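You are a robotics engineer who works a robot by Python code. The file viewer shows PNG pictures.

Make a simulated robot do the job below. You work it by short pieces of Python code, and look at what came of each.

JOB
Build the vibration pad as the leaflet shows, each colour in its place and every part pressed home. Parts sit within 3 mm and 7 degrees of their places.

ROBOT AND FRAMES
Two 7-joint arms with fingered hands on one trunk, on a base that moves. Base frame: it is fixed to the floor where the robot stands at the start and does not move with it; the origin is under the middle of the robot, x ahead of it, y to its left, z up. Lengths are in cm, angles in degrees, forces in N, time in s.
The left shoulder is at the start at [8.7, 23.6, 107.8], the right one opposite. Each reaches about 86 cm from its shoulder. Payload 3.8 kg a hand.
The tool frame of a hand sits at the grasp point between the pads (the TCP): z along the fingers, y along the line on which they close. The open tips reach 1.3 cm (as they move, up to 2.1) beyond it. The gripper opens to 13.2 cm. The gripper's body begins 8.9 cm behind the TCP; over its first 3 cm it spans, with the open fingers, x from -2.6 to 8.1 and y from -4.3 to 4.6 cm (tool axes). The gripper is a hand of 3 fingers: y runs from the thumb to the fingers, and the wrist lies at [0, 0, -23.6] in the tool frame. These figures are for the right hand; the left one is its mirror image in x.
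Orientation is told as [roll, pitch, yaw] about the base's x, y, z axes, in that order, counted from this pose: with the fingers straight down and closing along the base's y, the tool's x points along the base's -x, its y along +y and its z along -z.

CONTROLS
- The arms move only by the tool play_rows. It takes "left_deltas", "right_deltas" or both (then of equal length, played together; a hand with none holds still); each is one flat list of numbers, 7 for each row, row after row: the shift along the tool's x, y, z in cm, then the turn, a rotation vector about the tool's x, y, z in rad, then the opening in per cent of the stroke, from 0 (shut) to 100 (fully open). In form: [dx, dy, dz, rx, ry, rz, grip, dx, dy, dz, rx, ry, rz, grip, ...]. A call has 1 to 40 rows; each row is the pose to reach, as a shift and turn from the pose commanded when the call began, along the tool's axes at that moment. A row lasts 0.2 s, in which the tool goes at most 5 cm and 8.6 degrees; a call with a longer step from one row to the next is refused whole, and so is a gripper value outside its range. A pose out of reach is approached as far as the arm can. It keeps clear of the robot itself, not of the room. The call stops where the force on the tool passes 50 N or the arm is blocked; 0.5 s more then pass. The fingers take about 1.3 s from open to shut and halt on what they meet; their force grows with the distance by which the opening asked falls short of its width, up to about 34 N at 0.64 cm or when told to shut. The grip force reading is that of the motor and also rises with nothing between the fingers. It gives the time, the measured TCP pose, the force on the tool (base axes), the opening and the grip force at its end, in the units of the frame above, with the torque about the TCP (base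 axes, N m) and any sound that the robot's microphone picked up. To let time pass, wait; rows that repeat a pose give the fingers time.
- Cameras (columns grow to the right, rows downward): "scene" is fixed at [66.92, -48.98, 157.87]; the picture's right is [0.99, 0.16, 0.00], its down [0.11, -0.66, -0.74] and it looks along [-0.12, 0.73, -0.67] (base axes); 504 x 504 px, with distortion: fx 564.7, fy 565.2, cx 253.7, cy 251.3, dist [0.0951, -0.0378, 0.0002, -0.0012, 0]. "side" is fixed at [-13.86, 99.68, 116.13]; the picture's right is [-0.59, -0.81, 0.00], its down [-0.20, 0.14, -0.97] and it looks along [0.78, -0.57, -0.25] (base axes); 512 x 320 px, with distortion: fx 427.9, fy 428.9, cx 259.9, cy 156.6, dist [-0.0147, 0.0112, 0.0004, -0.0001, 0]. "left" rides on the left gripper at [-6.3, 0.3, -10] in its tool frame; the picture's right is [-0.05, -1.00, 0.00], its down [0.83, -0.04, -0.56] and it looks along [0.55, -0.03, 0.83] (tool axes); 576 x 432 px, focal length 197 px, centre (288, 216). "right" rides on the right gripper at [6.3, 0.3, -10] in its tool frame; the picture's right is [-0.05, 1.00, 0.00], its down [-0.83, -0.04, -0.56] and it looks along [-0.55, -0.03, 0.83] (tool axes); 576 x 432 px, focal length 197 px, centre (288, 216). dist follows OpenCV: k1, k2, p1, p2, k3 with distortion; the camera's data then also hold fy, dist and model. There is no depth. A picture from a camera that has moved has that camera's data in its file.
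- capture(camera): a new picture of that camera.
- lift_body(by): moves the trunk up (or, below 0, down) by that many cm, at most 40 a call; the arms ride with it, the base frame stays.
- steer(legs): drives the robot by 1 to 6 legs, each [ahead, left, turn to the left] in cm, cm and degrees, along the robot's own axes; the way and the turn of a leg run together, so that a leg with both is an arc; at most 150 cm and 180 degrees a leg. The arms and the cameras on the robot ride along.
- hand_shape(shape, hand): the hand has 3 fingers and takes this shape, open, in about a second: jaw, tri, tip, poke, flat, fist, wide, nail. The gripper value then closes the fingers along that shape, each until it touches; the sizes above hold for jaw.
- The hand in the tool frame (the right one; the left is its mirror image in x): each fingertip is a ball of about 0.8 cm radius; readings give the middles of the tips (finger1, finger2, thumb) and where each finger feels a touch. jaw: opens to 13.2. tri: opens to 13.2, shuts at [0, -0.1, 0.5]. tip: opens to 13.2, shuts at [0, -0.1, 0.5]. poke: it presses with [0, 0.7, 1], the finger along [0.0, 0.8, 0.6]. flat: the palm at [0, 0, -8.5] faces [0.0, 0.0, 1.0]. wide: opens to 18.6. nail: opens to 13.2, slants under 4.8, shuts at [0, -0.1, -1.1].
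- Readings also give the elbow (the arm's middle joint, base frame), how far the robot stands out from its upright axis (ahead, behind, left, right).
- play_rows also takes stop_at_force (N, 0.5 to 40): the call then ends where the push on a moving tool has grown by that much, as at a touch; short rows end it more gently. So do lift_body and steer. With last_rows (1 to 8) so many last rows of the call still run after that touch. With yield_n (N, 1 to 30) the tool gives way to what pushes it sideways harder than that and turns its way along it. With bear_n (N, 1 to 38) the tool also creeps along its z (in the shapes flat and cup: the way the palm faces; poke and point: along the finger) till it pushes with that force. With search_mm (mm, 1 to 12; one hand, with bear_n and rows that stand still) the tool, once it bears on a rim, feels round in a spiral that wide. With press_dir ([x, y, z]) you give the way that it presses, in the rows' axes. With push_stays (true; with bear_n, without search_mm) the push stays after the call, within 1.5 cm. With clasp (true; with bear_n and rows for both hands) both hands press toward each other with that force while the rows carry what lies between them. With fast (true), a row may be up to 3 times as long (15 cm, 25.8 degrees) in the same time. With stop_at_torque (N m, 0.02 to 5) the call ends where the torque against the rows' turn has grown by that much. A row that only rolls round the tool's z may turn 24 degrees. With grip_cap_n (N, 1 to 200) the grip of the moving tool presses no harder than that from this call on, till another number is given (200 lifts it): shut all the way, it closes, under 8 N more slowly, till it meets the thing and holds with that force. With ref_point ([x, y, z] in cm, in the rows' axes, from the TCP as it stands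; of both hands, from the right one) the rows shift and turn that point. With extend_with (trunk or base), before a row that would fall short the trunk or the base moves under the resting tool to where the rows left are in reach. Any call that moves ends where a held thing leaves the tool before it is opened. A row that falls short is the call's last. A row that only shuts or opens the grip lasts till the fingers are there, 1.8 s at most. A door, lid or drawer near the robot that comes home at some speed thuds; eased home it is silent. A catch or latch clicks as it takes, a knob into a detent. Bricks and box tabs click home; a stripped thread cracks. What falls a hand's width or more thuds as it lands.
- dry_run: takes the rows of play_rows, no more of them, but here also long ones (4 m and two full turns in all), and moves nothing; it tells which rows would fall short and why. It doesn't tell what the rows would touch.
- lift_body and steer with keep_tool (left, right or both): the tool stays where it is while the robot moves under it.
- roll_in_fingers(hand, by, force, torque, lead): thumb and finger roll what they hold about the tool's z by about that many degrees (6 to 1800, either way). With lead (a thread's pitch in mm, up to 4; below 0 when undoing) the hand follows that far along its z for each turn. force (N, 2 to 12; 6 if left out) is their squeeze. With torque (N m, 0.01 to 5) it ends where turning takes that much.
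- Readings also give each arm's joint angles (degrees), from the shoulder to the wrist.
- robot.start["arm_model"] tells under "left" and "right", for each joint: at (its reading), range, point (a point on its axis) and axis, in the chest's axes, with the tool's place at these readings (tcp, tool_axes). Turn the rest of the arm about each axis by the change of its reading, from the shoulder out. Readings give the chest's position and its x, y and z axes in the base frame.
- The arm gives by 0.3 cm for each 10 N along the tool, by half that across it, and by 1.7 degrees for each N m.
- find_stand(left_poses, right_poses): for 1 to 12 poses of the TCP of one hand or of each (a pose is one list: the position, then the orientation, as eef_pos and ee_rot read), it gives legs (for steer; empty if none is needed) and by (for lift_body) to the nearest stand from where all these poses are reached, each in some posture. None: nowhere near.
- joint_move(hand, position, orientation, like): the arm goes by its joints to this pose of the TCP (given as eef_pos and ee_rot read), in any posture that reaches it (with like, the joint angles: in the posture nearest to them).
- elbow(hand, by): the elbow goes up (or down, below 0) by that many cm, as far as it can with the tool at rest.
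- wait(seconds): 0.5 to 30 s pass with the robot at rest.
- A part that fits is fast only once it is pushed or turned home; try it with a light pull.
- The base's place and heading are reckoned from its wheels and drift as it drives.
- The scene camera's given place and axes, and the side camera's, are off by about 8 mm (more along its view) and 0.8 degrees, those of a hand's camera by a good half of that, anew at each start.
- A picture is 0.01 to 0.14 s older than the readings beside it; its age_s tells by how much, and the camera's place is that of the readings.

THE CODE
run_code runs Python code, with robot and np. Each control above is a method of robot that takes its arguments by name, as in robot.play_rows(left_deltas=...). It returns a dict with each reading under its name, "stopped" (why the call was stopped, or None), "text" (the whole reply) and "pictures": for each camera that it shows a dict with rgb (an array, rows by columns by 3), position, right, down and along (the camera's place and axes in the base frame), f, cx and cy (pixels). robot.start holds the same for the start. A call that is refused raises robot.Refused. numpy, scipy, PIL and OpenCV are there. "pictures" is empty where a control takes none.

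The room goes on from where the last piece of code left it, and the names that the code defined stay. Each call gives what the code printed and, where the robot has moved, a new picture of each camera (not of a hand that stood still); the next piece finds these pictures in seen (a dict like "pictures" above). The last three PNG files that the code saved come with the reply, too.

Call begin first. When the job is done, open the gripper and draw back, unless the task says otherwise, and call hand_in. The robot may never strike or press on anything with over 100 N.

Request:
begin()

```text
The code runs in /workdir/runs/start0.
time: 0.0
left_eef_pos: [45.94, 36.18, 104.82]
left_ee_rot: [0.0, 0.0, 0.1]
left_ft_force: [0.0, -1.0, 0.1]
left_wrist_torque: [-0.03, -0.02, 0.0]
left_opening: 13.19
left_finger_force: 0.1
left_shape: jaw
left_fingertips: [[-1.11, 7.4, 0.46], [1.22, 7.42, 0.42], [0.01, -7.55, 0.39]]
left_joint angles: [102.7, 90.9, -43.0, 100.0, -73.3, 115.2, -49.6]
left_elbow: [24.12, 51.17, 115.06]
right_eef_pos: [36.39, -8.01, 104.81]
right_ee_rot: [0.0, -0.1, -0.1]
right_ft_force: [0.3, 0.2, -0.2]
right_wrist_torque: [-0.02, -0.03, -0.01]
right_opening: 13.18
right_finger_force: 0.0
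right_shape: jaw
right_fingertips: [[1.21, 7.37, 0.51], [-1.19, 7.34, 0.56], [0.0, -7.46, 0.4]]
right_joint angles: [121.8, 54.2, -48.8, 117.3, 116.7, -110.6, 8.3]
right_elbow: [37.93, -35.72, 116.75]
trunk travel left (down, up): [-37.5, 10.7]
robot x, y, heading: [0.25, 0.08, 0.0]
stands out: [54.7, 28.0, 58.0, 42.5]
chest position: [4.11, 0.1, 107.43]
chest axes: [[0.8929, 0.0, -0.4503], [0.0, 1.0, 0.0], [0.4503, 0.0, 0.8929]]
at 0 s; pictures: scene, right, left, side
```

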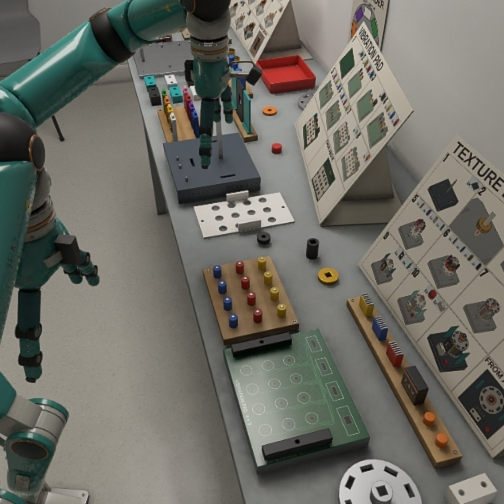

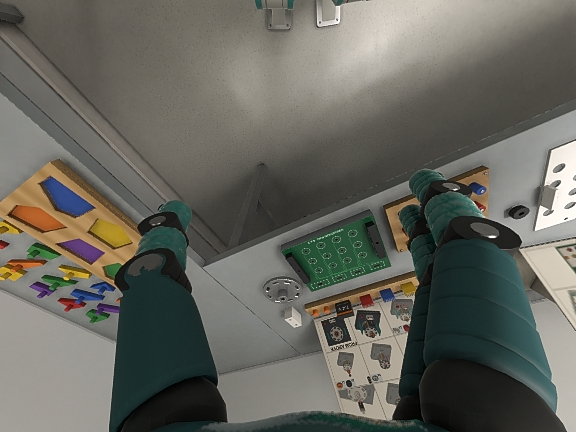

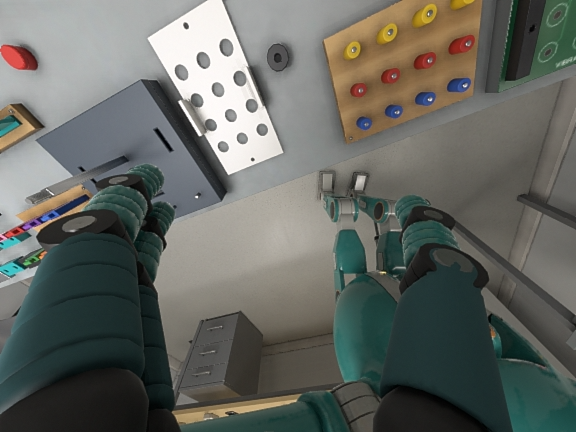

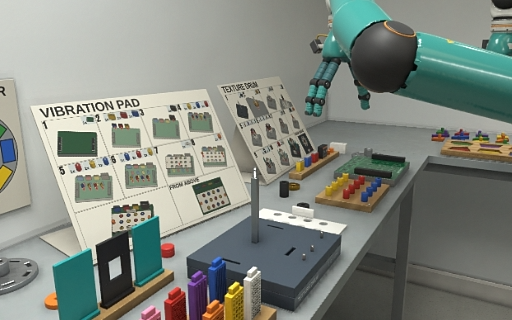

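```python
import numpy as np, cv2, os, json
from PIL import Image
print(os.getcwd())
st=robot.start
print(st.keys())
for k,v in st['pictures'].items():
    print(k,{a:(b if a!='rgb' else b.shape) for a,b in v.items()})
def up(img,name,s=3,box=None):
    if box is not None:
        x0,y0,x1,y1=box; img=img[y0:y1,x0:x1]
    Image.fromarray(np.asarray(img).astype(np.uint8)).resize((int(img.shape[1]*s),int(img.shape[0]*s)),Image.LANCZOS).save(name)
P=st['pictures']
up(P['side']['rgb'],'a.png',5,(20,80,270,260))
up(P['scene']['rgb'],'b.png',4,(170,170,480,504))
print(st['arm_model'])
```

```text
/workdir/runs/start0
dict_keys(['stopped', 'text', 'time', 'left_eef_pos', 'left_ee_rot', 'left_ft_force', 'left_wrist_torque', 'left_opening', 'left_finger_force', 'left_shape', 'left_fingertips', 'left_joint angles', 'left_elbow', 'right_eef_pos', 'right_ee_rot', 'right_ft_force', 'right_wrist_torque', 'right_opening', 'right_finger_force', 'right_shape', 'right_fingertips', 'right_joint angles', 'right_elbow', 'trunk travel left (down, up)', 'robot x, y, heading', 'stands out', 'chest position', 'chest axes', 'pictures', 'arm_model'])
scene {'position': array([ 66.92, -48.98, 157.87]), 'right': array([0.9866, 0.1632, 0.    ]), 'down': array([ 0.1099, -0.6645, -0.7392]), 'along': array([-0.1206,  0.7293, -0.6735]), 'f': 564.7, 'cx': 253.7, 'cy': 251.3, 'fy': 565.2, 'dist': array([ 0.0951, -0.0378,  0.0002, -0.0012,  0.    ]), 'model': 'radial', 'age_s': 0.09, 'rgb': (504, 504, 3)}
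right {'position': array([ 29.99,  -7.7 , 114.89]), 'right': array([ 0.0523,  0.9987, -0.    ]), 'down': array([ 0.8304, -0.0434,  0.5556]), 'along': array([ 0.5548, -0.0291, -0.8315]), 'f': 196.7, 'cx': 288.0, 'cy': 216.0, 'age_s': 0.037, 'rgb': (432, 576, 3)}
left {'position': array([ 52.27,  36.58, 114.7 ]), 'right': array([ 5.310e-02, -9.986e-01,  5.000e-04]), 'down': array([-0.8308, -0.0439,  0.5549]), 'along': array([-0.5541, -0.0298, -0.8319]), 'f': 196.7, 'cx': 288.0, 'cy': 216.0, 'age_s': 0.043, 'rgb': (432, 576, 3)}
side {'position': array([-13.86,  99.68, 116.13]), 'right': array([-0.5878, -0.809 ,  0.    ]), 'down': array([-0.1991,  0.1447, -0.9692]), 'along': array([ 0.7841, -0.5698, -0.2461]), 'f': 427.9, 'cx': 259.9, 'cy': 156.6, 'fy': 428.9, 'dist': array([-0.0147,  0.0112,  0.0004, -0.0001,  0.    ]), 'model': 'radial', 'age_s': 0.126, 'rgb': (320, 512, 3)}
{'left': {'at': [102.65, 90.87, -43.04, 100.05, -73.26, 115.16, -49.57], 'range': [[-66.0, 170.0], [-23.0, 147.0], [-147.0, 147.0], [2.0, 144.0], [-164.0, 164.0], [-115.0, 115.0], [-172.0, 172.0]], 'point': [[2.0, 17.39, 0.0], [3.99, 23.56, 2.38], [6.64, 32.25, 5.69], [14.24, 51.24, 15.67], [19.33, 48.05, 23.63], [27.9, 36.18, 37.6], [30.38, 36.18, 32.69]], 'axis': [[0.0, -0.9553, -0.2955], [-0.2191, -0.2883, 0.9321], [-0.2741, -0.8987, -0.3424], [0.8339, -0.0448, -0.5501], [-0.4239, 0.5864, -0.6903], [0.5787, 0.7616, 0.2917], [-0.4504, 0.0004, 0.8928]], 'slides': [False, False, False, False, False, False, False], 'tcp': [38.55, 36.17, 16.5], 'tool_axes': [[-0.8928, -0.0006, -0.4504], [-0.0004, 1.0, -0.0006], [0.4504, -0.0004, -0.8928]]}, 'right': {'at': [121.83, 54.21, -48.79, 117.26, 116.69, -110.58, 8.26], 'range': [[-66.0, 170.0], [-23.0, 147.0], [-147.0, 147.0], [2.0, 144.0], [-164.0, 164.0], [-115.0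, 115.0], [-172.0, 172.0]], 'point': [[2.0, -17.39, 0.0], [3.73, -23.37, 2.98], [10.29, -27.73, 8.59], [25.71, -35.51, 23.41], [24.91, -26.78, 28.16], [19.29, -8.03, 33.31], [21.77, -8.02, 28.4]], 'axis': [[0.0, -0.9553, 0.2955], [0.5274, -0.2511, -0.8117], [0.6784, -0.4508, 0.5802], [-0.7338, -0.3754, 0.5662], [-0.2775, 0.9264, 0.2547], [0.8836, 0.142, 0.4461], [0.4506, 0.0009, -0.8927]], 'slides': [False, False, False, False, False, False, False], 'tcp': [29.94, -8.01, 12.21], 'tool_axes': [[-0.8927, 0.0017, -0.4506], [0.0012, 1.0, 0.0016], [0.4506, 0.0009, -0.8927]]}}
at 0 s; pictures: a.png, b.png
```

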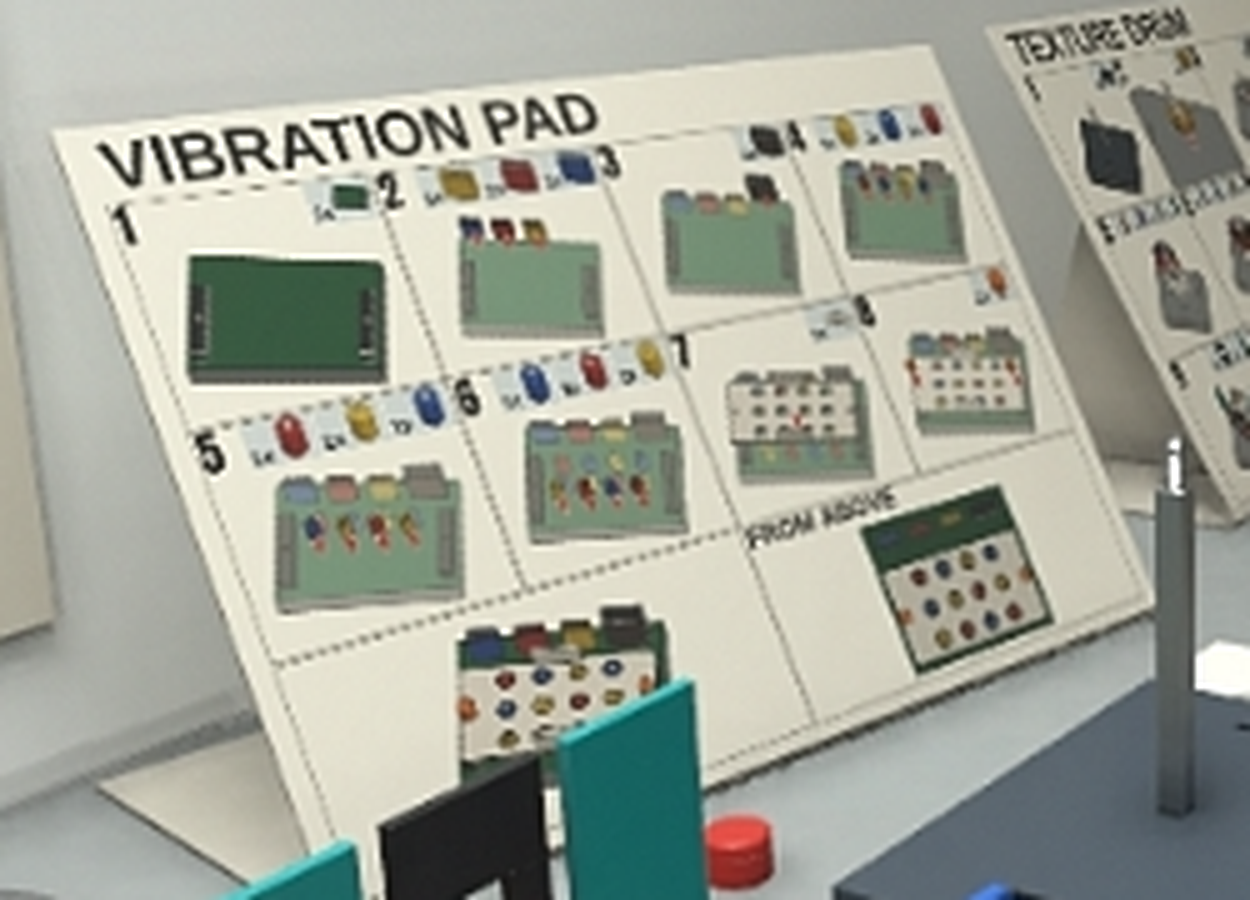

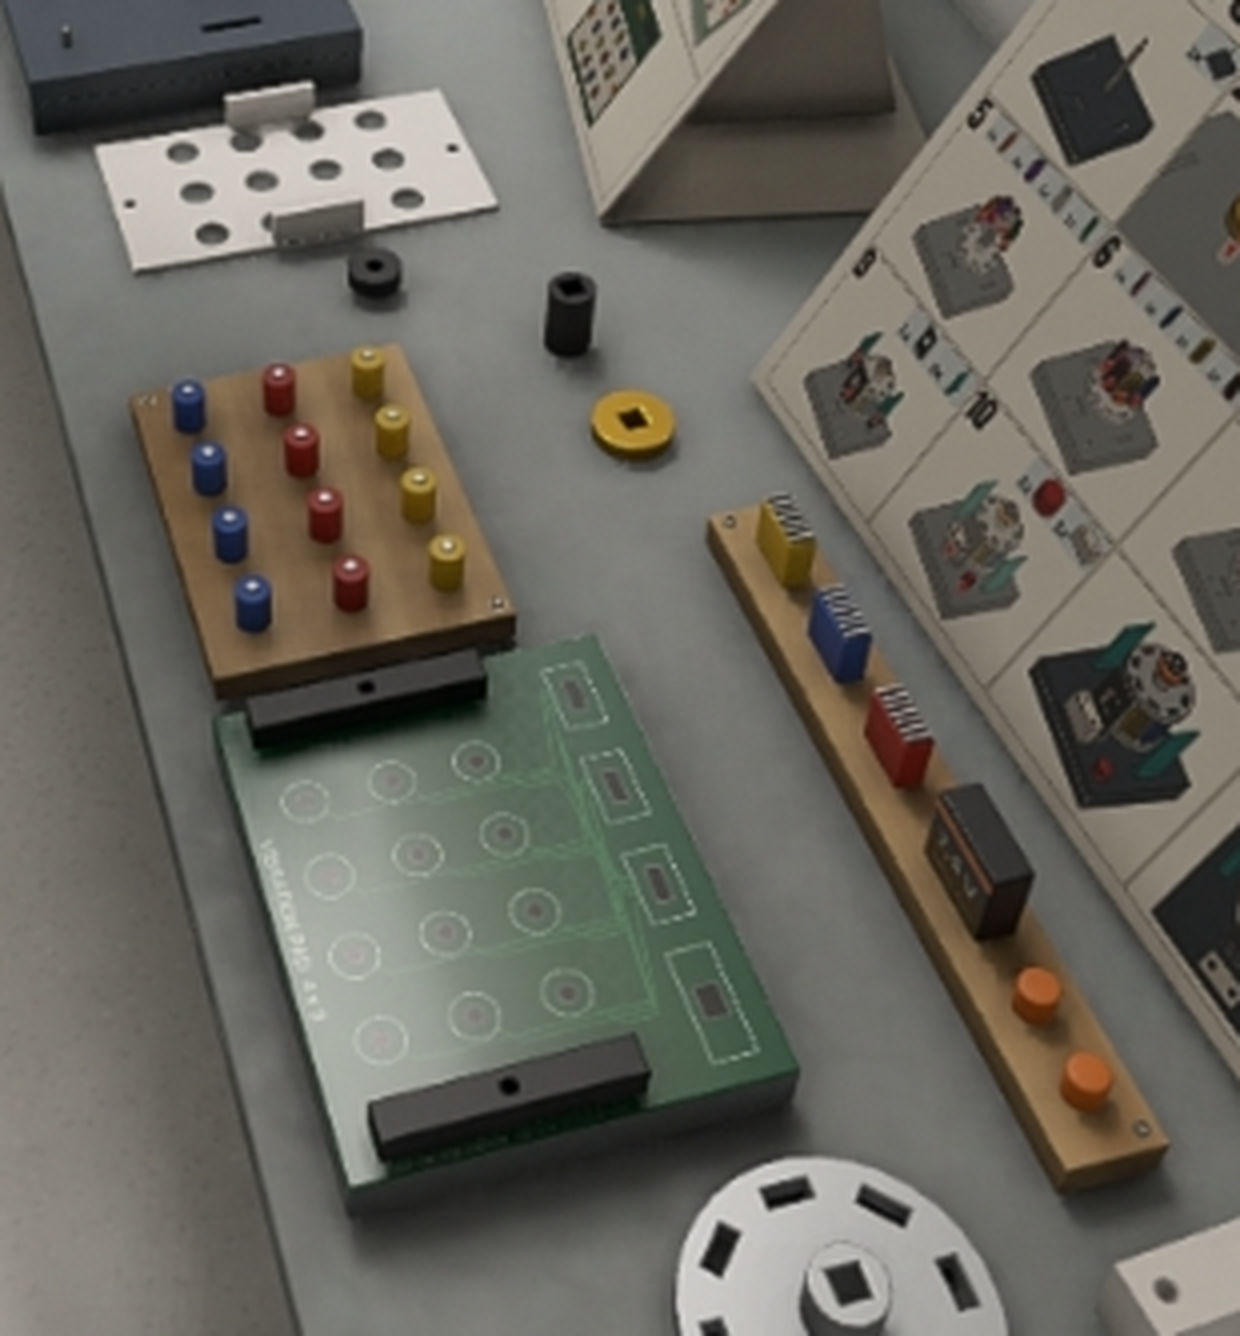

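```python
lib = r'''
import numpy as np, cv2, pickle
from PIL import Image
from scipy.spatial.transform import Rotation as Ro
R0=np.diag([-1.,1,-1])
def rpy2R(r): return Ro.from_euler('xyz',r,degrees=True).as_matrix()@R0
def R2rpy(R): return Ro.from_matrix(R@R0.T).as_euler('xyz',degrees=True)
def camK(c):
    return np.array([[c['f'],0,c['cx']],[0,c.get('fy',c['f']),c['cy']],[0,0,1.]]), np.array(c.get('dist',np.zeros(5)),float)
def camR(c): return np.array([c['right'],c['down'],c['along']],float)
def proj(c,P):
    P=np.atleast_2d(np.array(P,float)); K,d=camK(c)
    Q=(P-np.array(c['position']))@camR(c).T
    x=Q[:,0]/Q[:,2]; y=Q[:,1]/Q[:,2]; r2=x*x+y*y
    k=1+d[0]*r2+d[1]*r2*r2+d[4]*r2**3
    xd=x*k+2*d[2]*x*y+d[3]*(r2+2*x*x); yd=y*k+d[2]*(r2+2*y*y)+2*d[3]*x*y
    return np.c_[K[0,0]*xd+K[0,2],K[1,1]*yd+K[1,2]]
def ray(c,uv):
    K,d=camK(c)
    p=cv2.undistortPoints(np.array(uv,float).reshape(-1,1,2),K,d).reshape(-1,2)
    v=np.c_[p,np.ones(len(p))]@camR(c)
    v/=np.linalg.norm(v,axis=1)[:,None]
    return v
def onz(c,uv,z):
    v=ray(c,uv); p=np.array(c['position'])
    return p+v*((z-p[2])/v[:,2])[:,None]
def tri(obs):
    A=np.zeros((3,3));b=np.zeros(3)
    for c,uv in obs:
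        v=ray(c,uv)[0];M=np.eye(3)-np.outer(v,v);A+=M;b+=M@np.array(c['position'])
    X=np.linalg.solve(A,b)
    return X,[np.round(proj(c,X)[0]-uv,1) for c,uv in obs]
def up(img,name,s=3,box=None,grid=0):
    if isinstance(img,dict): img=img['rgb']
    x0=y0=0
    if box is not None:
        x0,y0,x1,y1=[int(v) for v in box]; x0=max(x0,0);y0=max(y0,0); img=img[y0:y1,x0:x1]
    im=np.array(Image.fromarray(np.asarray(img).astype(np.uint8)).resize((int(img.shape[1]*s),int(img.shape[0]*s)),Image.LANCZOS))
    if grid:
        for x in range((x0//grid+1)*grid,x0+img.shape[1],grid):
            X=int((x-x0+.5)*s); cv2.line(im,(X,0),(X,8),(255,0,255),1); cv2.putText(im,str(x),(X-12,20),0,.4,(255,0,255),1)
        for y in range((y0//grid+1)*grid,y0+img.shape[0],grid):
            Y=int((y-y0+.5)*s); cv2.line(im,(0,Y),(8,Y),(255,0,255),1); cv2.putText(im,str(y),(10,Y+4),0,.4,(255,0,255),1)
    if name: Image.fromarray(im).save(name)
    return im
'''
open('lib.py','w').write(lib); exec(lib)
np.set_printoptions(precision=2,suppress=True,linewidth=160)
P0=st['pictures']
S,L,Rr,D=P0['scene'],P0['left'],P0['right'],P0['side']
# plate corners
print('plate')
for a,b in [((194,206),(228,174)),((203,237),(283,152)),((280,192.5),(148,37))]:
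    print(tri([(S,a),(L,b)]))
print('motors tops')
for a,b in [((217,267.5),(364,124)),((233,316.5),(463,86)),((262,258.5),(354,50))]:
    print(tri([(S,a),(L,b)]))
print('board corners')
for a,b in [((257.5,467),(281,247)),((224,348),(370,210)),((369.5,437),(311,291)),((318,329),(391,265))]:
    print(tri([(S,a),(Rr,b)]))
print('leaflet')
for a,b in [((363,22),(30,106)),((413,112),(206,89)),((320,225),(251,202))]:
    print(tri([(S,a),(D,b)]))
```

```text
plate
(array([37.99, 46.72, 80.91]), [array([1.2, 0.5]), array([-0.1,  1.6])])
(array([42.39, 36.9 , 80.91]), [array([1.7, 0.5]), array([-0. ,  2.2])])
(array([56.11, 54.38, 81.47]), [array([ 1.1, -0.4]), array([1.5, 2.5])])
motors tops
(array([47.9 , 25.42, 83.98]), [array([1.5, 0.2]), array([-0.2,  2.2])])
(array([53.14, 13.88, 84.16]), [array([1.2, 0.1]), array([-0.6,  1.9])])
(array([55.88, 28.89, 84.4 ]), [array([ 1.2, -0.1]), array([-0.1,  2.5])])
board corners
(array([ 60.98, -10.7 ,  81.43]), [array([-1.2,  1.7]), array([1. , 0.7])])
(array([52.13,  8.29, 81.45]), [array([-1.6,  3.6]), array([3. , 1.6])])
(array([76.4 , -3.83, 82.22]), [array([-0.3,  0.9]), array([0.4, 0.3])])
(array([67.56, 15.33, 81.93]), [array([-0. ,  0.2]), array([0.2, 0.1])])
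leaflet
(array([ 70.03,  88.57, 106.71]), [array([-0.5,  1.8]), array([-1.1, -2. ])])
(array([ 80.1 ,  48.01, 106.51]), [array([-0.7,  1.3]), array([-0.5, -0.9])])
(array([65.55, 44.85, 80.65]), [array([-0.9,  0.9]), array([-0.8, -0.7])])
at 0 s; pictures: none, as the robot has not moved
```

```python
lib2 = r'''
STATE={}
def upd(r):
    for k,v in r.items():
        if k not in('pictures','text'): STATE[k]=v
    return r
def pose(h): return np.array(STATE[h+'_eef_pos'],float), rpy2R(STATE[h+'_ee_rot'])
GRIP={'left':100,'right':100}
def mkrows(h,wps,step=3.5,astep=7.,start=None):
    """wps: list of (pos,R,grip) in base frame"""
    p0,Ra=pose(h) if start is None else start
    rows=[];p,R,g=p0,Ra,GRIP[h]
    for (p1,R1,g1) in wps:
        p1=p if p1 is None else np.array(p1,float); R1=R if R1 is None else R1; g1=g if g1 is None else g1
        rv=Ro.from_matrix(R.T@R1).as_rotvec()
        n=max(1,int(np.ceil(np.linalg.norm(p1-p)/step)),int(np.ceil(np.degrees(np.linalg.norm(rv))/astep)))
        for i in range(1,n+1):
            t=i/n; pp=p+(p1-p)*t; RR=R@Ro.from_rotvec(rv*t).as_matrix()
            rows.append(list(Ra.T@(pp-p0))+list(Ro.from_matrix(Ra.T@RR).as_rotvec())+[g1])
        p,R,g=p1,R1,g1
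    return rows
def flat(rows): return [float(x) for r in rows for x in r]
def brief(h,r=None):
    s=STATE
    print(f"t={s['time']:.1f} {h} pos={s[h+'_eef_pos']} rot={s[h+'_ee_rot']} F={s[h+'_ft_force']} T={s[h+'_wrist_torque']} open={s[h+'_opening']} gf={s[h+'_finger_force']} stop={s.get('stopped')}")
def go(h,wps,step=3.5,astep=7.,quiet=False,hold=0,**kw):
    rows=mkrows(h,wps,step,astep); rows+= [rows[-1]]*hold
    r=robot.play_rows(**{h+'_deltas':flat(rows)},**kw); upd(r); GRIP[h]=rows[-1][6]
    if not quiet: brief(h)
    return r
def dry(h,wps,step=3.5,astep=7.):
    r=robot.dry_run(**{h+'_deltas':flat(mkrows(h,wps,step,astep))}); print(r['text']); return r
def cap(c):
    r=robot.capture(camera=c); return r['pictures'][c]
'''
open('lib2.py','w').write(lib2); exec(lib2)
upd(st)
print('post',tri([(S,(216,136)),(D,(254.5,168)),(L,(27,199))]))
Rv=rpy2R([0,-70,14])
dry('left',[([46,40,108],None,None),([50,62,104],Rv,None)])
```

```text
post (array([41.74, 59.42, 95.84]), [array([  4.9, -17.5]), array([4.8, 5.2]), array([40.5, -8.7])])
every row is in reach
left fingertips at the last pose, as now bent (base frame): [[49.1, 69.4, 104.9], [48.3, 69.2, 102.7], [52.2, 54.8, 103.8]]
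at 0 s; pictures: scene, side
```

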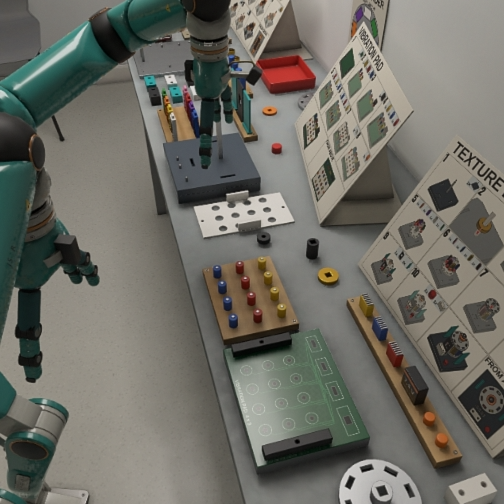

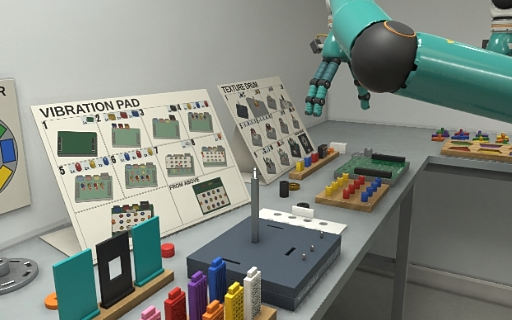

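```python
r=go('left',[([46,40,109],None,None),([52,62,106],Rv,None)])
print(r['text'])
c=r['pictures']['left']; LV1=c
up(c,'a.png',2.5)
```

```text
t=3.1 left pos=[52.0, 61.93, 105.93] rot=[0.1, -69.8, 13.8] F=[-1.0, 0.4, 0.2] T=[0.0, -0.03, -0.02] open=13.19 gf=0.2 stop=None
time: 3.1
left_eef_pos: [52.0, 61.93, 105.93]
left_ee_rot: [0.1, -69.8, 13.8]
left_ft_force: [-1.0, 0.4, 0.2]
left_wrist_torque: [0.0, -0.03, -0.02]
left_opening: 13.19
left_finger_force: 0.2
left_shape: jaw
left_fingertips: [[-1.11, 7.4, 0.46], [1.22, 7.42, 0.42], [0.01, -7.55, 0.39]]
left_joint angles: [118.5, 134.3, -97.7, 110.9, -118.2, 20.9, -46.3]
left_elbow: [0.75, 53.74, 115.94]
right_eef_pos: [36.39, -8.01, 104.81]
right_ee_rot: [0.1, -0.1, -0.1]
right_ft_force: [-0.2, 0.1, 0.0]
right_wrist_torque: [-0.03, -0.01, 0.01]
right_opening: 13.18
right_finger_force: 0.3
right_shape: jaw
right_fingertips: [[1.21, 7.37, 0.51], [-1.19, 7.34, 0.56], [0.0, -7.46, 0.4]]
right_joint angles: [121.6, 54.2, -48.9, 117.4, 116.5, -110.4, 8.2]
right_elbow: [37.93, -35.72, 116.75]
left joints allow a turn about the tool's z of: [180.0, -240.0]
trunk travel left (down, up): [-37.5, 10.7]
robot x, y, heading: [0.25, 0.08, 0.0]
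stands out: [55.4, 28.0, 70.5, 42.5]
chest position: [4.16, 0.03, 107.62]
chest axes: [[0.8939, 0.0, -0.4483], [0.0, 1.0, 0.0], [0.4483, 0.0, 0.8939]]
Traceback (most recent call last):
  File "code4", line 4, in <module>
    c=r['pictures']['left']; LV1=c
      ~~~~~~~~~~~~~^^^^^^^^
KeyError: 'left'
at 3 s; pictures: scene, left, side
```

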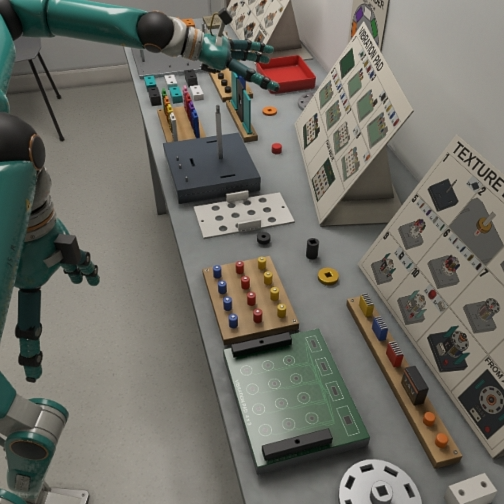

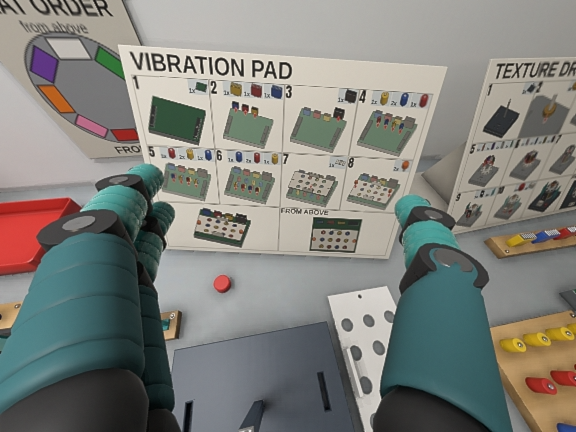

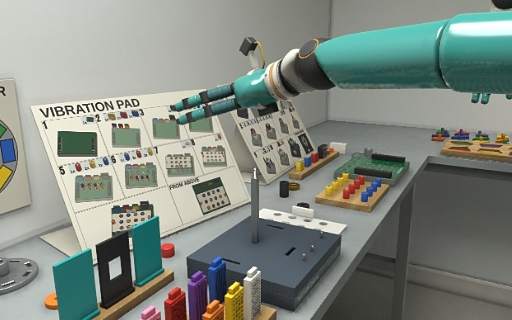

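```python
LV1=seen['left']
r=go('left',[([65,64,102],Rv,None)])
LV2=cap('left')
up(LV2,'a.png',3,(60,0,520,330))
```

```text
t=4.4 left pos=[65.01, 64.2, 102.15] rot=[-0.1, -70.2, 13.9] F=[0.5, -0.4, 1.0] T=[0.02, 0.01, 0.0] open=13.19 gf=0.0 stop=None
at 4 s; pictures: scene, left, side, a.png
```

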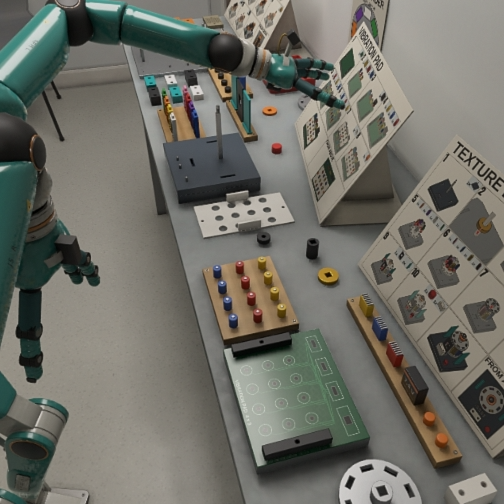

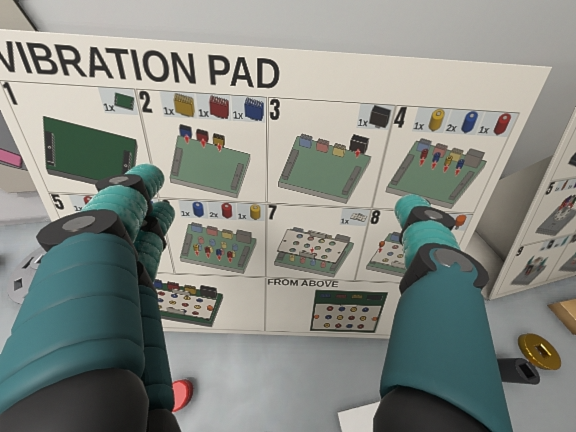

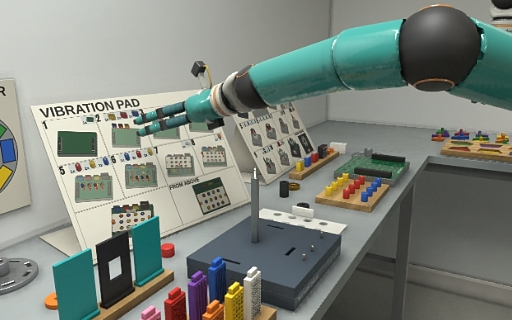

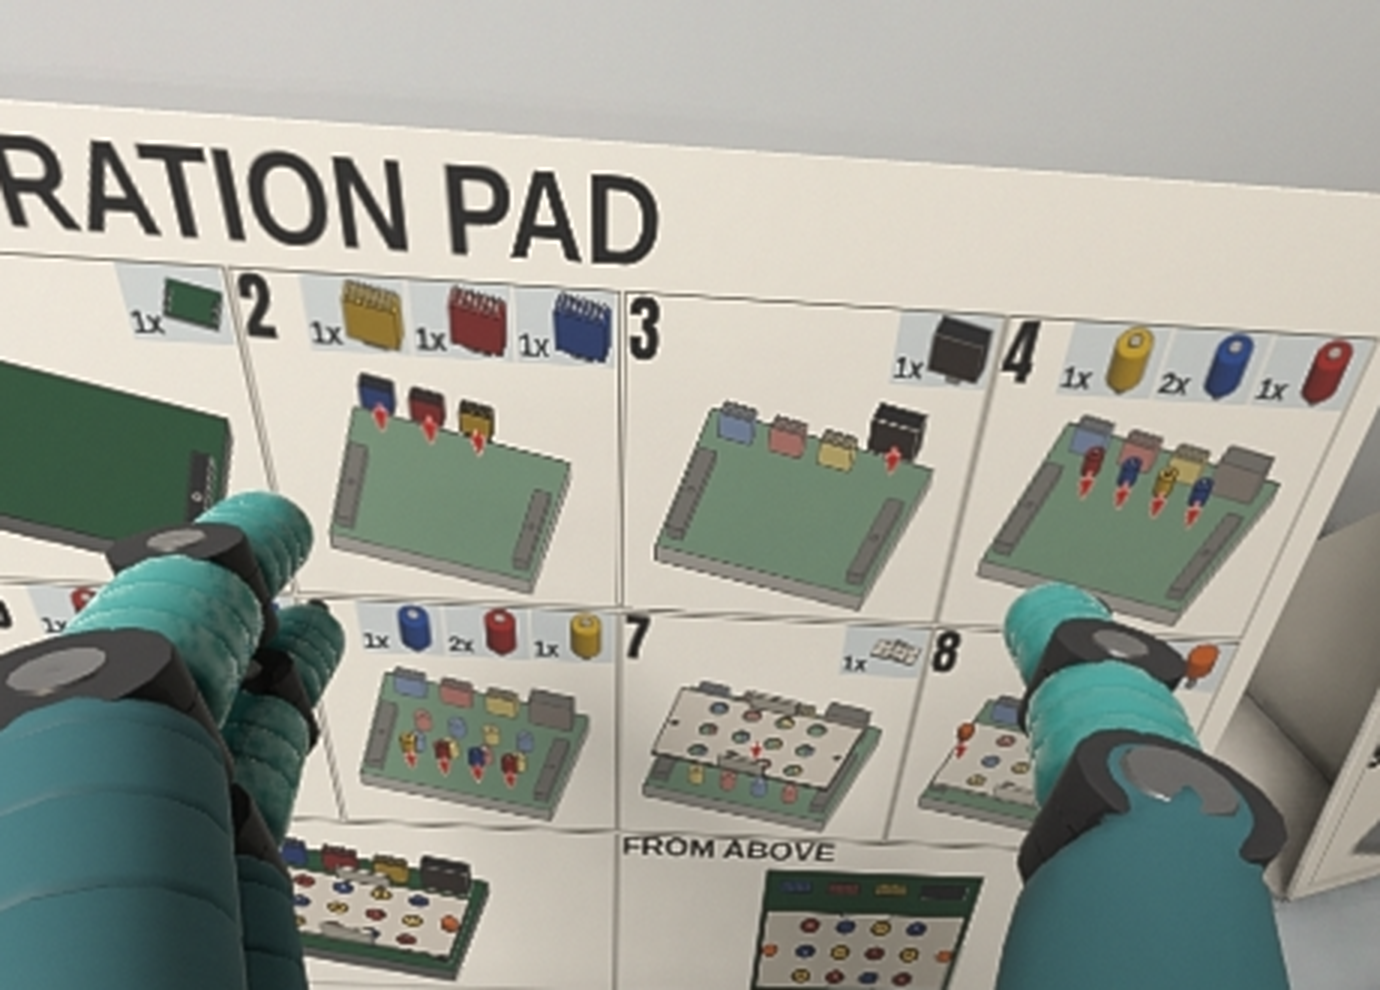

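```python
print('post',tri([(S,(219,106)),(D,(254.5,168))]))
R2=rpy2R([0,-65,32])
r=go('left',[([60,58,102],R2,None),([61.5,57.5,93],R2,None)])
LV3=cap('left')
up(LV3,'a.png',4,(120,40,470,330))
print(STATE['left_elbow'])
```

```text
post (array([40.81, 61.3 , 97.48]), [array([-0.8,  1.1]), array([-1.3, -1.3])])
t=6.0 left pos=[61.56, 57.25, 93.11] rot=[0.3, -65.1, 31.8] F=[-0.5, -0.1, 0.0] T=[-0.01, -0.02, -0.02] open=13.19 gf=0.2 stop=None
[17.56, 53.68, 115.08]
at 6 s; pictures: scene, left, side, a.png
```

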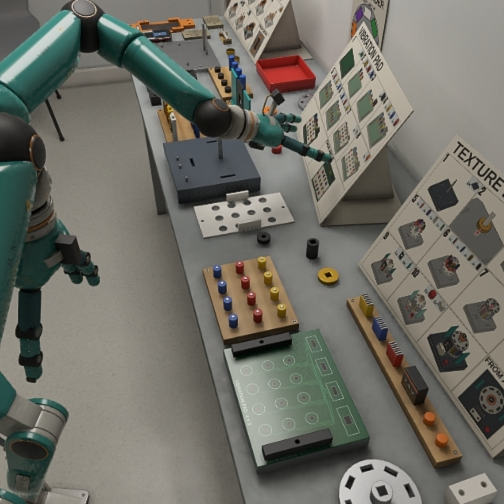

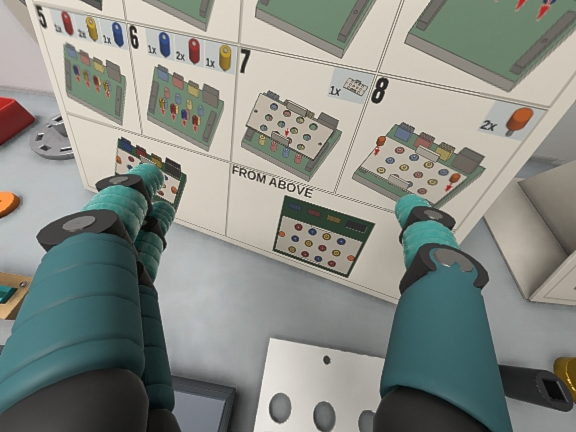

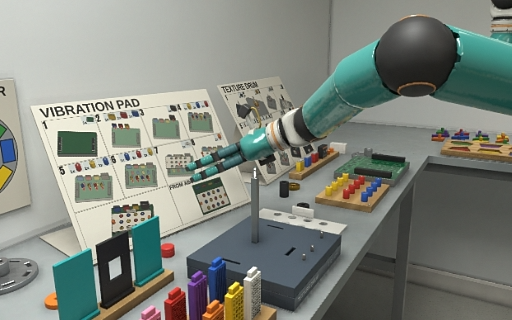

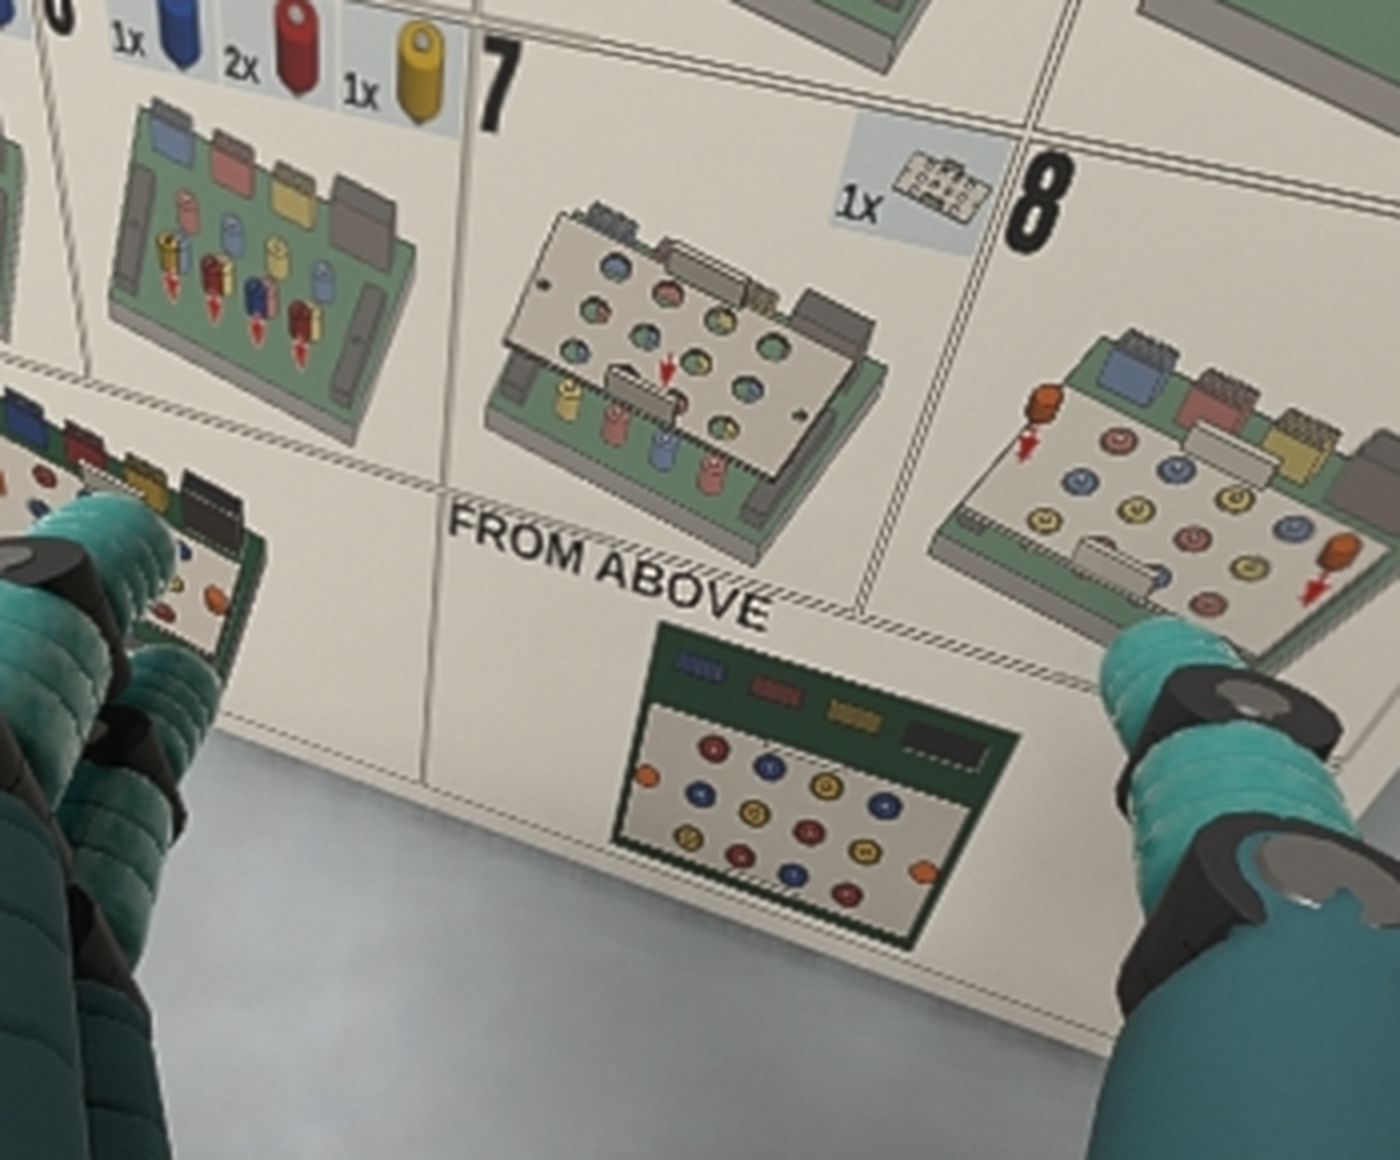

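```python
r=go('left',[([57,52,108],R2,None),([42,36,108],rpy2R([0,0,0]),None)])
print('foot',onz(Rr,[(279,30),(328,27)],1), onz(S,[(87,497)],1))
print('knee',tri([(S,(45,430)),(L,(375,208))]))
print('edge',onz(S,[(173,250),(246,503),(140,90)],79.7))
print('other table',onz(Rr,[(0,65),(205,265)],79.7))
print('rail',onz(S,[(347,298),(436,464),(462,455),(364,295)],81.5))
print('drum leaflet',onz(S,[(358,263),(503,455)],80))
def T2B(u,v,a=25):
    a=np.radians(a);return np.array([u*np.cos(a)-v*np.sin(a),u*np.sin(a)+v*np.cos(a)])
rp=[[*T2B(u,v),z,0,0,y] for u,v,z,y in [(79,-12,84,115),(79,-42,84,115),(79,-42,95,115),(53,-33,84,25),(53,3,84,25),(63,3,95,25),(66,-18,84,115)]]
print(robot.find_stand(right_poses=rp)['text'])
```

```text
t=9.7 left pos=[42.09, 36.12, 107.88] rot=[-0.2, 0.2, 0.3] F=[-1.3, -0.5, -0.7] T=[0.0, 0.01, -0.01] open=13.19 gf=0.1 stop=None
foot [[ 10.45 -10.53   1.  ]
 [ 10.6   10.29   1.  ]] [[10.01 14.57  1.  ]]
knee (array([17.01,  3.73, 55.13]), [array([2.5, 1.2]), array([-0.2,  1.5])])
edge [[ 36.49  33.35  79.7 ]
 [ 60.22 -14.78  79.7 ]
 [  8.41  99.74  79.7 ]]
other table [[ 25.54 -48.49  79.7 ]
 [ 67.54 -31.12  79.7 ]]
rail [[72.23 23.96 81.5 ]
 [85.69 -5.74 81.5 ]
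 [89.39 -3.72 81.5 ]
 [75.28 25.24 81.5 ]]
drum leaflet [[74.09 35.32 80.  ]
 [95.57 -1.76 80.  ]]
legs: [[22.5, 0.0, 0.0], [0.0, 0.0, 30.0]]
by: 0.0
at 10 s; pictures: scene, left, side
```

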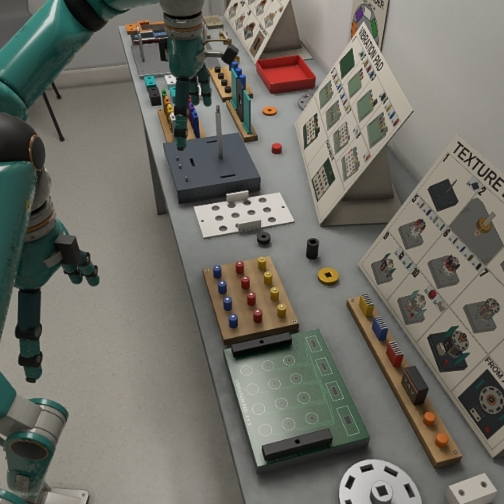

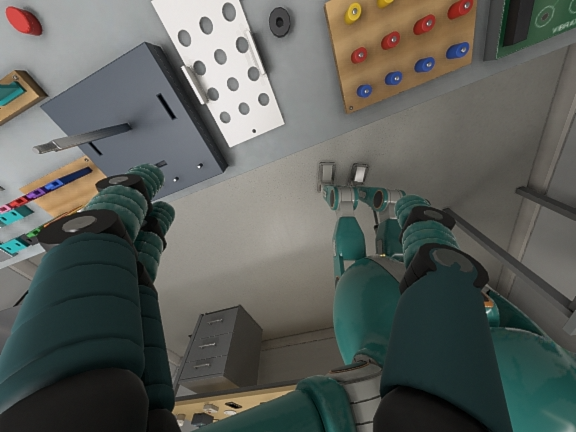

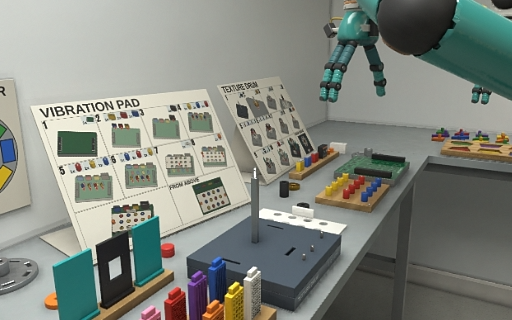

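```python
r=upd(robot.steer(legs=[[22,0,0],[0,0,25]]))
print(r['text'])
```

```text
time: 12.5
left_eef_pos: [44.21, 50.75, 108.01]
left_ee_rot: [-0.2, 0.1, 25.3]
left_ft_force: [0.3, 0.9, 0.1]
left_wrist_torque: [0.0, -0.03, -0.01]
left_opening: 13.19
left_finger_force: 0.1
left_shape: jaw
left_fingertips: [[-1.11, 7.4, 0.46], [1.22, 7.42, 0.42], [0.01, -7.55, 0.39]]
left_joint angles: [135.8, 99.4, -78.6, 105.2, -64.1, 110.1, -49.8]
left_elbow: [17.1, 55.23, 120.01]
right_eef_pos: [57.71, 8.26, 104.69]
right_ee_rot: [0.0, 0.0, 24.9]
right_ft_force: [-0.1, 0.3, -0.3]
right_wrist_torque: [-0.02, -0.03, 0.0]
right_opening: 13.18
right_finger_force: 0.1
right_shape: jaw
right_fingertips: [[1.21, 7.37, 0.51], [-1.19, 7.34, 0.56], [0.0, -7.46, 0.4]]
right_joint angles: [121.5, 54.2, -49.0, 117.4, 116.5, -110.4, 8.2]
right_elbow: [70.8, -16.19, 116.83]
trunk travel left (down, up): [-37.7, 10.5]
robot x, y, heading: [21.54, 0.29, 25.1]
stands out: [50.8, 28.0, 59.0, 42.5]
chest position: [25.14, 1.89, 107.59]
chest axes: [[0.8102, 0.3791, -0.447], [-0.424, 0.9056, -0.0004], [0.4047, 0.1899, 0.8945]]
at 12 s; pictures: scene, right, left, side
```

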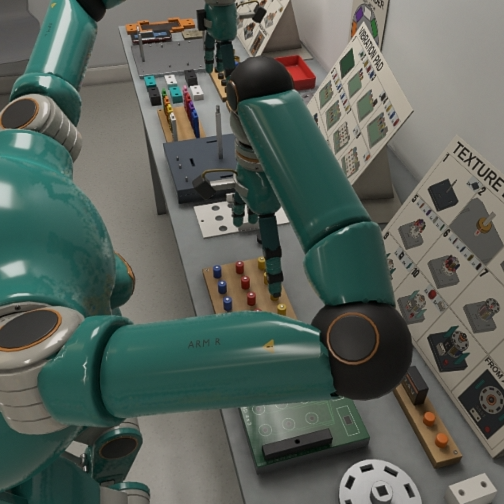

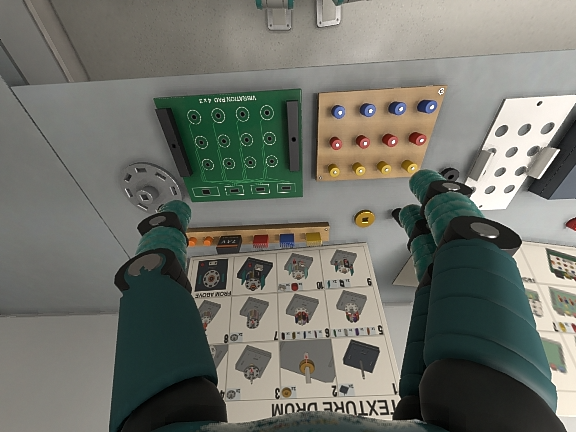

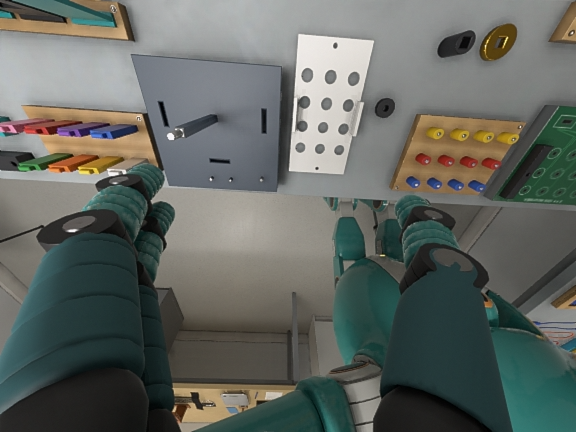

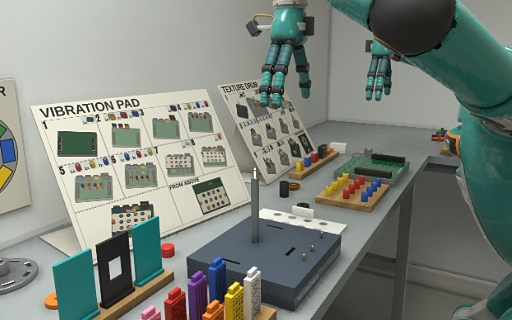

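```python
lib3=r'''
A0=25.
RT=Ro.from_euler('z',A0,degrees=True).as_matrix()   # table->base
def B(p): return RT@np.array(p,float)
def T(p): return np.array(p,float)@RT
def RY(yaw,pitch=0,roll=0): return RT@rpy2R([roll,pitch,yaw])
SHOTS=[]
def shot(h='right',tag=''):
    r=robot.capture(camera=h); upd(r); c=dict(r['pictures'][h]); p,R=pose(h)
    c['tcp']=p;c['R']=R;c['tag']=tag;c['hand']=h;c['open']=STATE[h+'_opening'];c['tips']=STATE[h+'_fingertips']; SHOTS.append(c); c['id']=len(SHOTS)-1
    return c
def tb(h='right'):
    p,R=pose(h); s=STATE
    print(f"t={s['time']:.1f} {h} uvz={T(p)} rpy={R2rpy(RT.T@R)} F={T(s[h+'_ft_force'])} Tq={T(s[h+'_wrist_torque'])} open={s[h+'_opening']} gf={s[h+'_finger_force']} stop={s.get('stopped')}")
def mv(p=None,R=None,g=None,h='right',quiet=False,**kw):
    r=go(h,[(None if p is None else B(p),R,g)],quiet=True,**kw)
    if not quiet: tb(h)
    return r
'''
open('lib3.py','w').write(lib3); exec(lib3)
c=shot(tag='s0'); tb()
print(robot.capture(camera='right').keys())
for p,y in [((55,-25,93),0),((58,-25,91),45),((59,-27,91),90)]:
    dry('right',[(B(p),RY(y),None)])
    mv(p,RY(y)); shot(tag='board'); print(STATE['right_joint angles'],STATE['right_elbow'])
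up(SHOTS[1],'a.png',2); up(SHOTS[2],'b.png',2); 
```

```text
t=12.5 right uvz=[ 55.79 -16.9  104.69] rpy=[ 0.   0.  -0.1] F=[ 0.04  0.31 -0.3 ] Tq=[-0.03 -0.02  0.  ] open=13.18 gf=0.1 stop=None
dict_keys(['stopped', 'text', 'taken', 'pictures'])
every row is in reach
right fingertips at the last pose, as now bent (base frame): [[56.3, 6.8, 92.7], [58.4, 7.8, 92.7], [63.7, -6.2, 92.8]]
t=13.9 right uvz=[ 55.01 -24.93  93.15] rpy=[ 0.1  0.  -0.1] F=[ 0.25  0.77 -0.1 ] Tq=[ 0.02 -0.01 -0.01] open=13.18 gf=0.0 stop=None
[109.1, 74.0, -58.2, 135.3, 107.1, -95.2, -1.6] [69.82, -27.69, 113.3]
every row is in reach
right fingertips at the last pose, as now bent (base frame): [[55.9, 3.2, 90.5], [56.7, 5.5, 90.5], [70.3, -0.7, 90.6]]
t=15.6 right uvz=[ 58.26 -25.12  90.97] rpy=[ 0.   0.1 45.4] F=[ 0.15 -0.62  0.1 ] Tq=[-0.03  0.01  0.01] open=13.18 gf=0.2 stop=None
[102.8, 71.0, -56.4, 130.2, 101.0, -97.1, -51.2] [70.1, -26.75, 110.28]
every row is in reach
right fingertips at the last pose, as now bent (base frame): [[58.5, -3.8, 90.5], [57.5, -1.6, 90.5], [71.5, 3.6, 90.7]]
t=17.4 right uvz=[ 58.76 -26.9   91.06] rpy=[ 0.3 -0.1 89.7] F=[ 0.49  0.1  -0.8 ] Tq=[-0.02 -0.    0.02] open=13.18 gf=0.0 stop=None
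[99.1, 73.7, -54.3, 129.4, 100.3, -97.4, -99.8] [69.43, -28.59, 110.06]
at 17 s; pictures: scene, right, side, a.png, b.png
```

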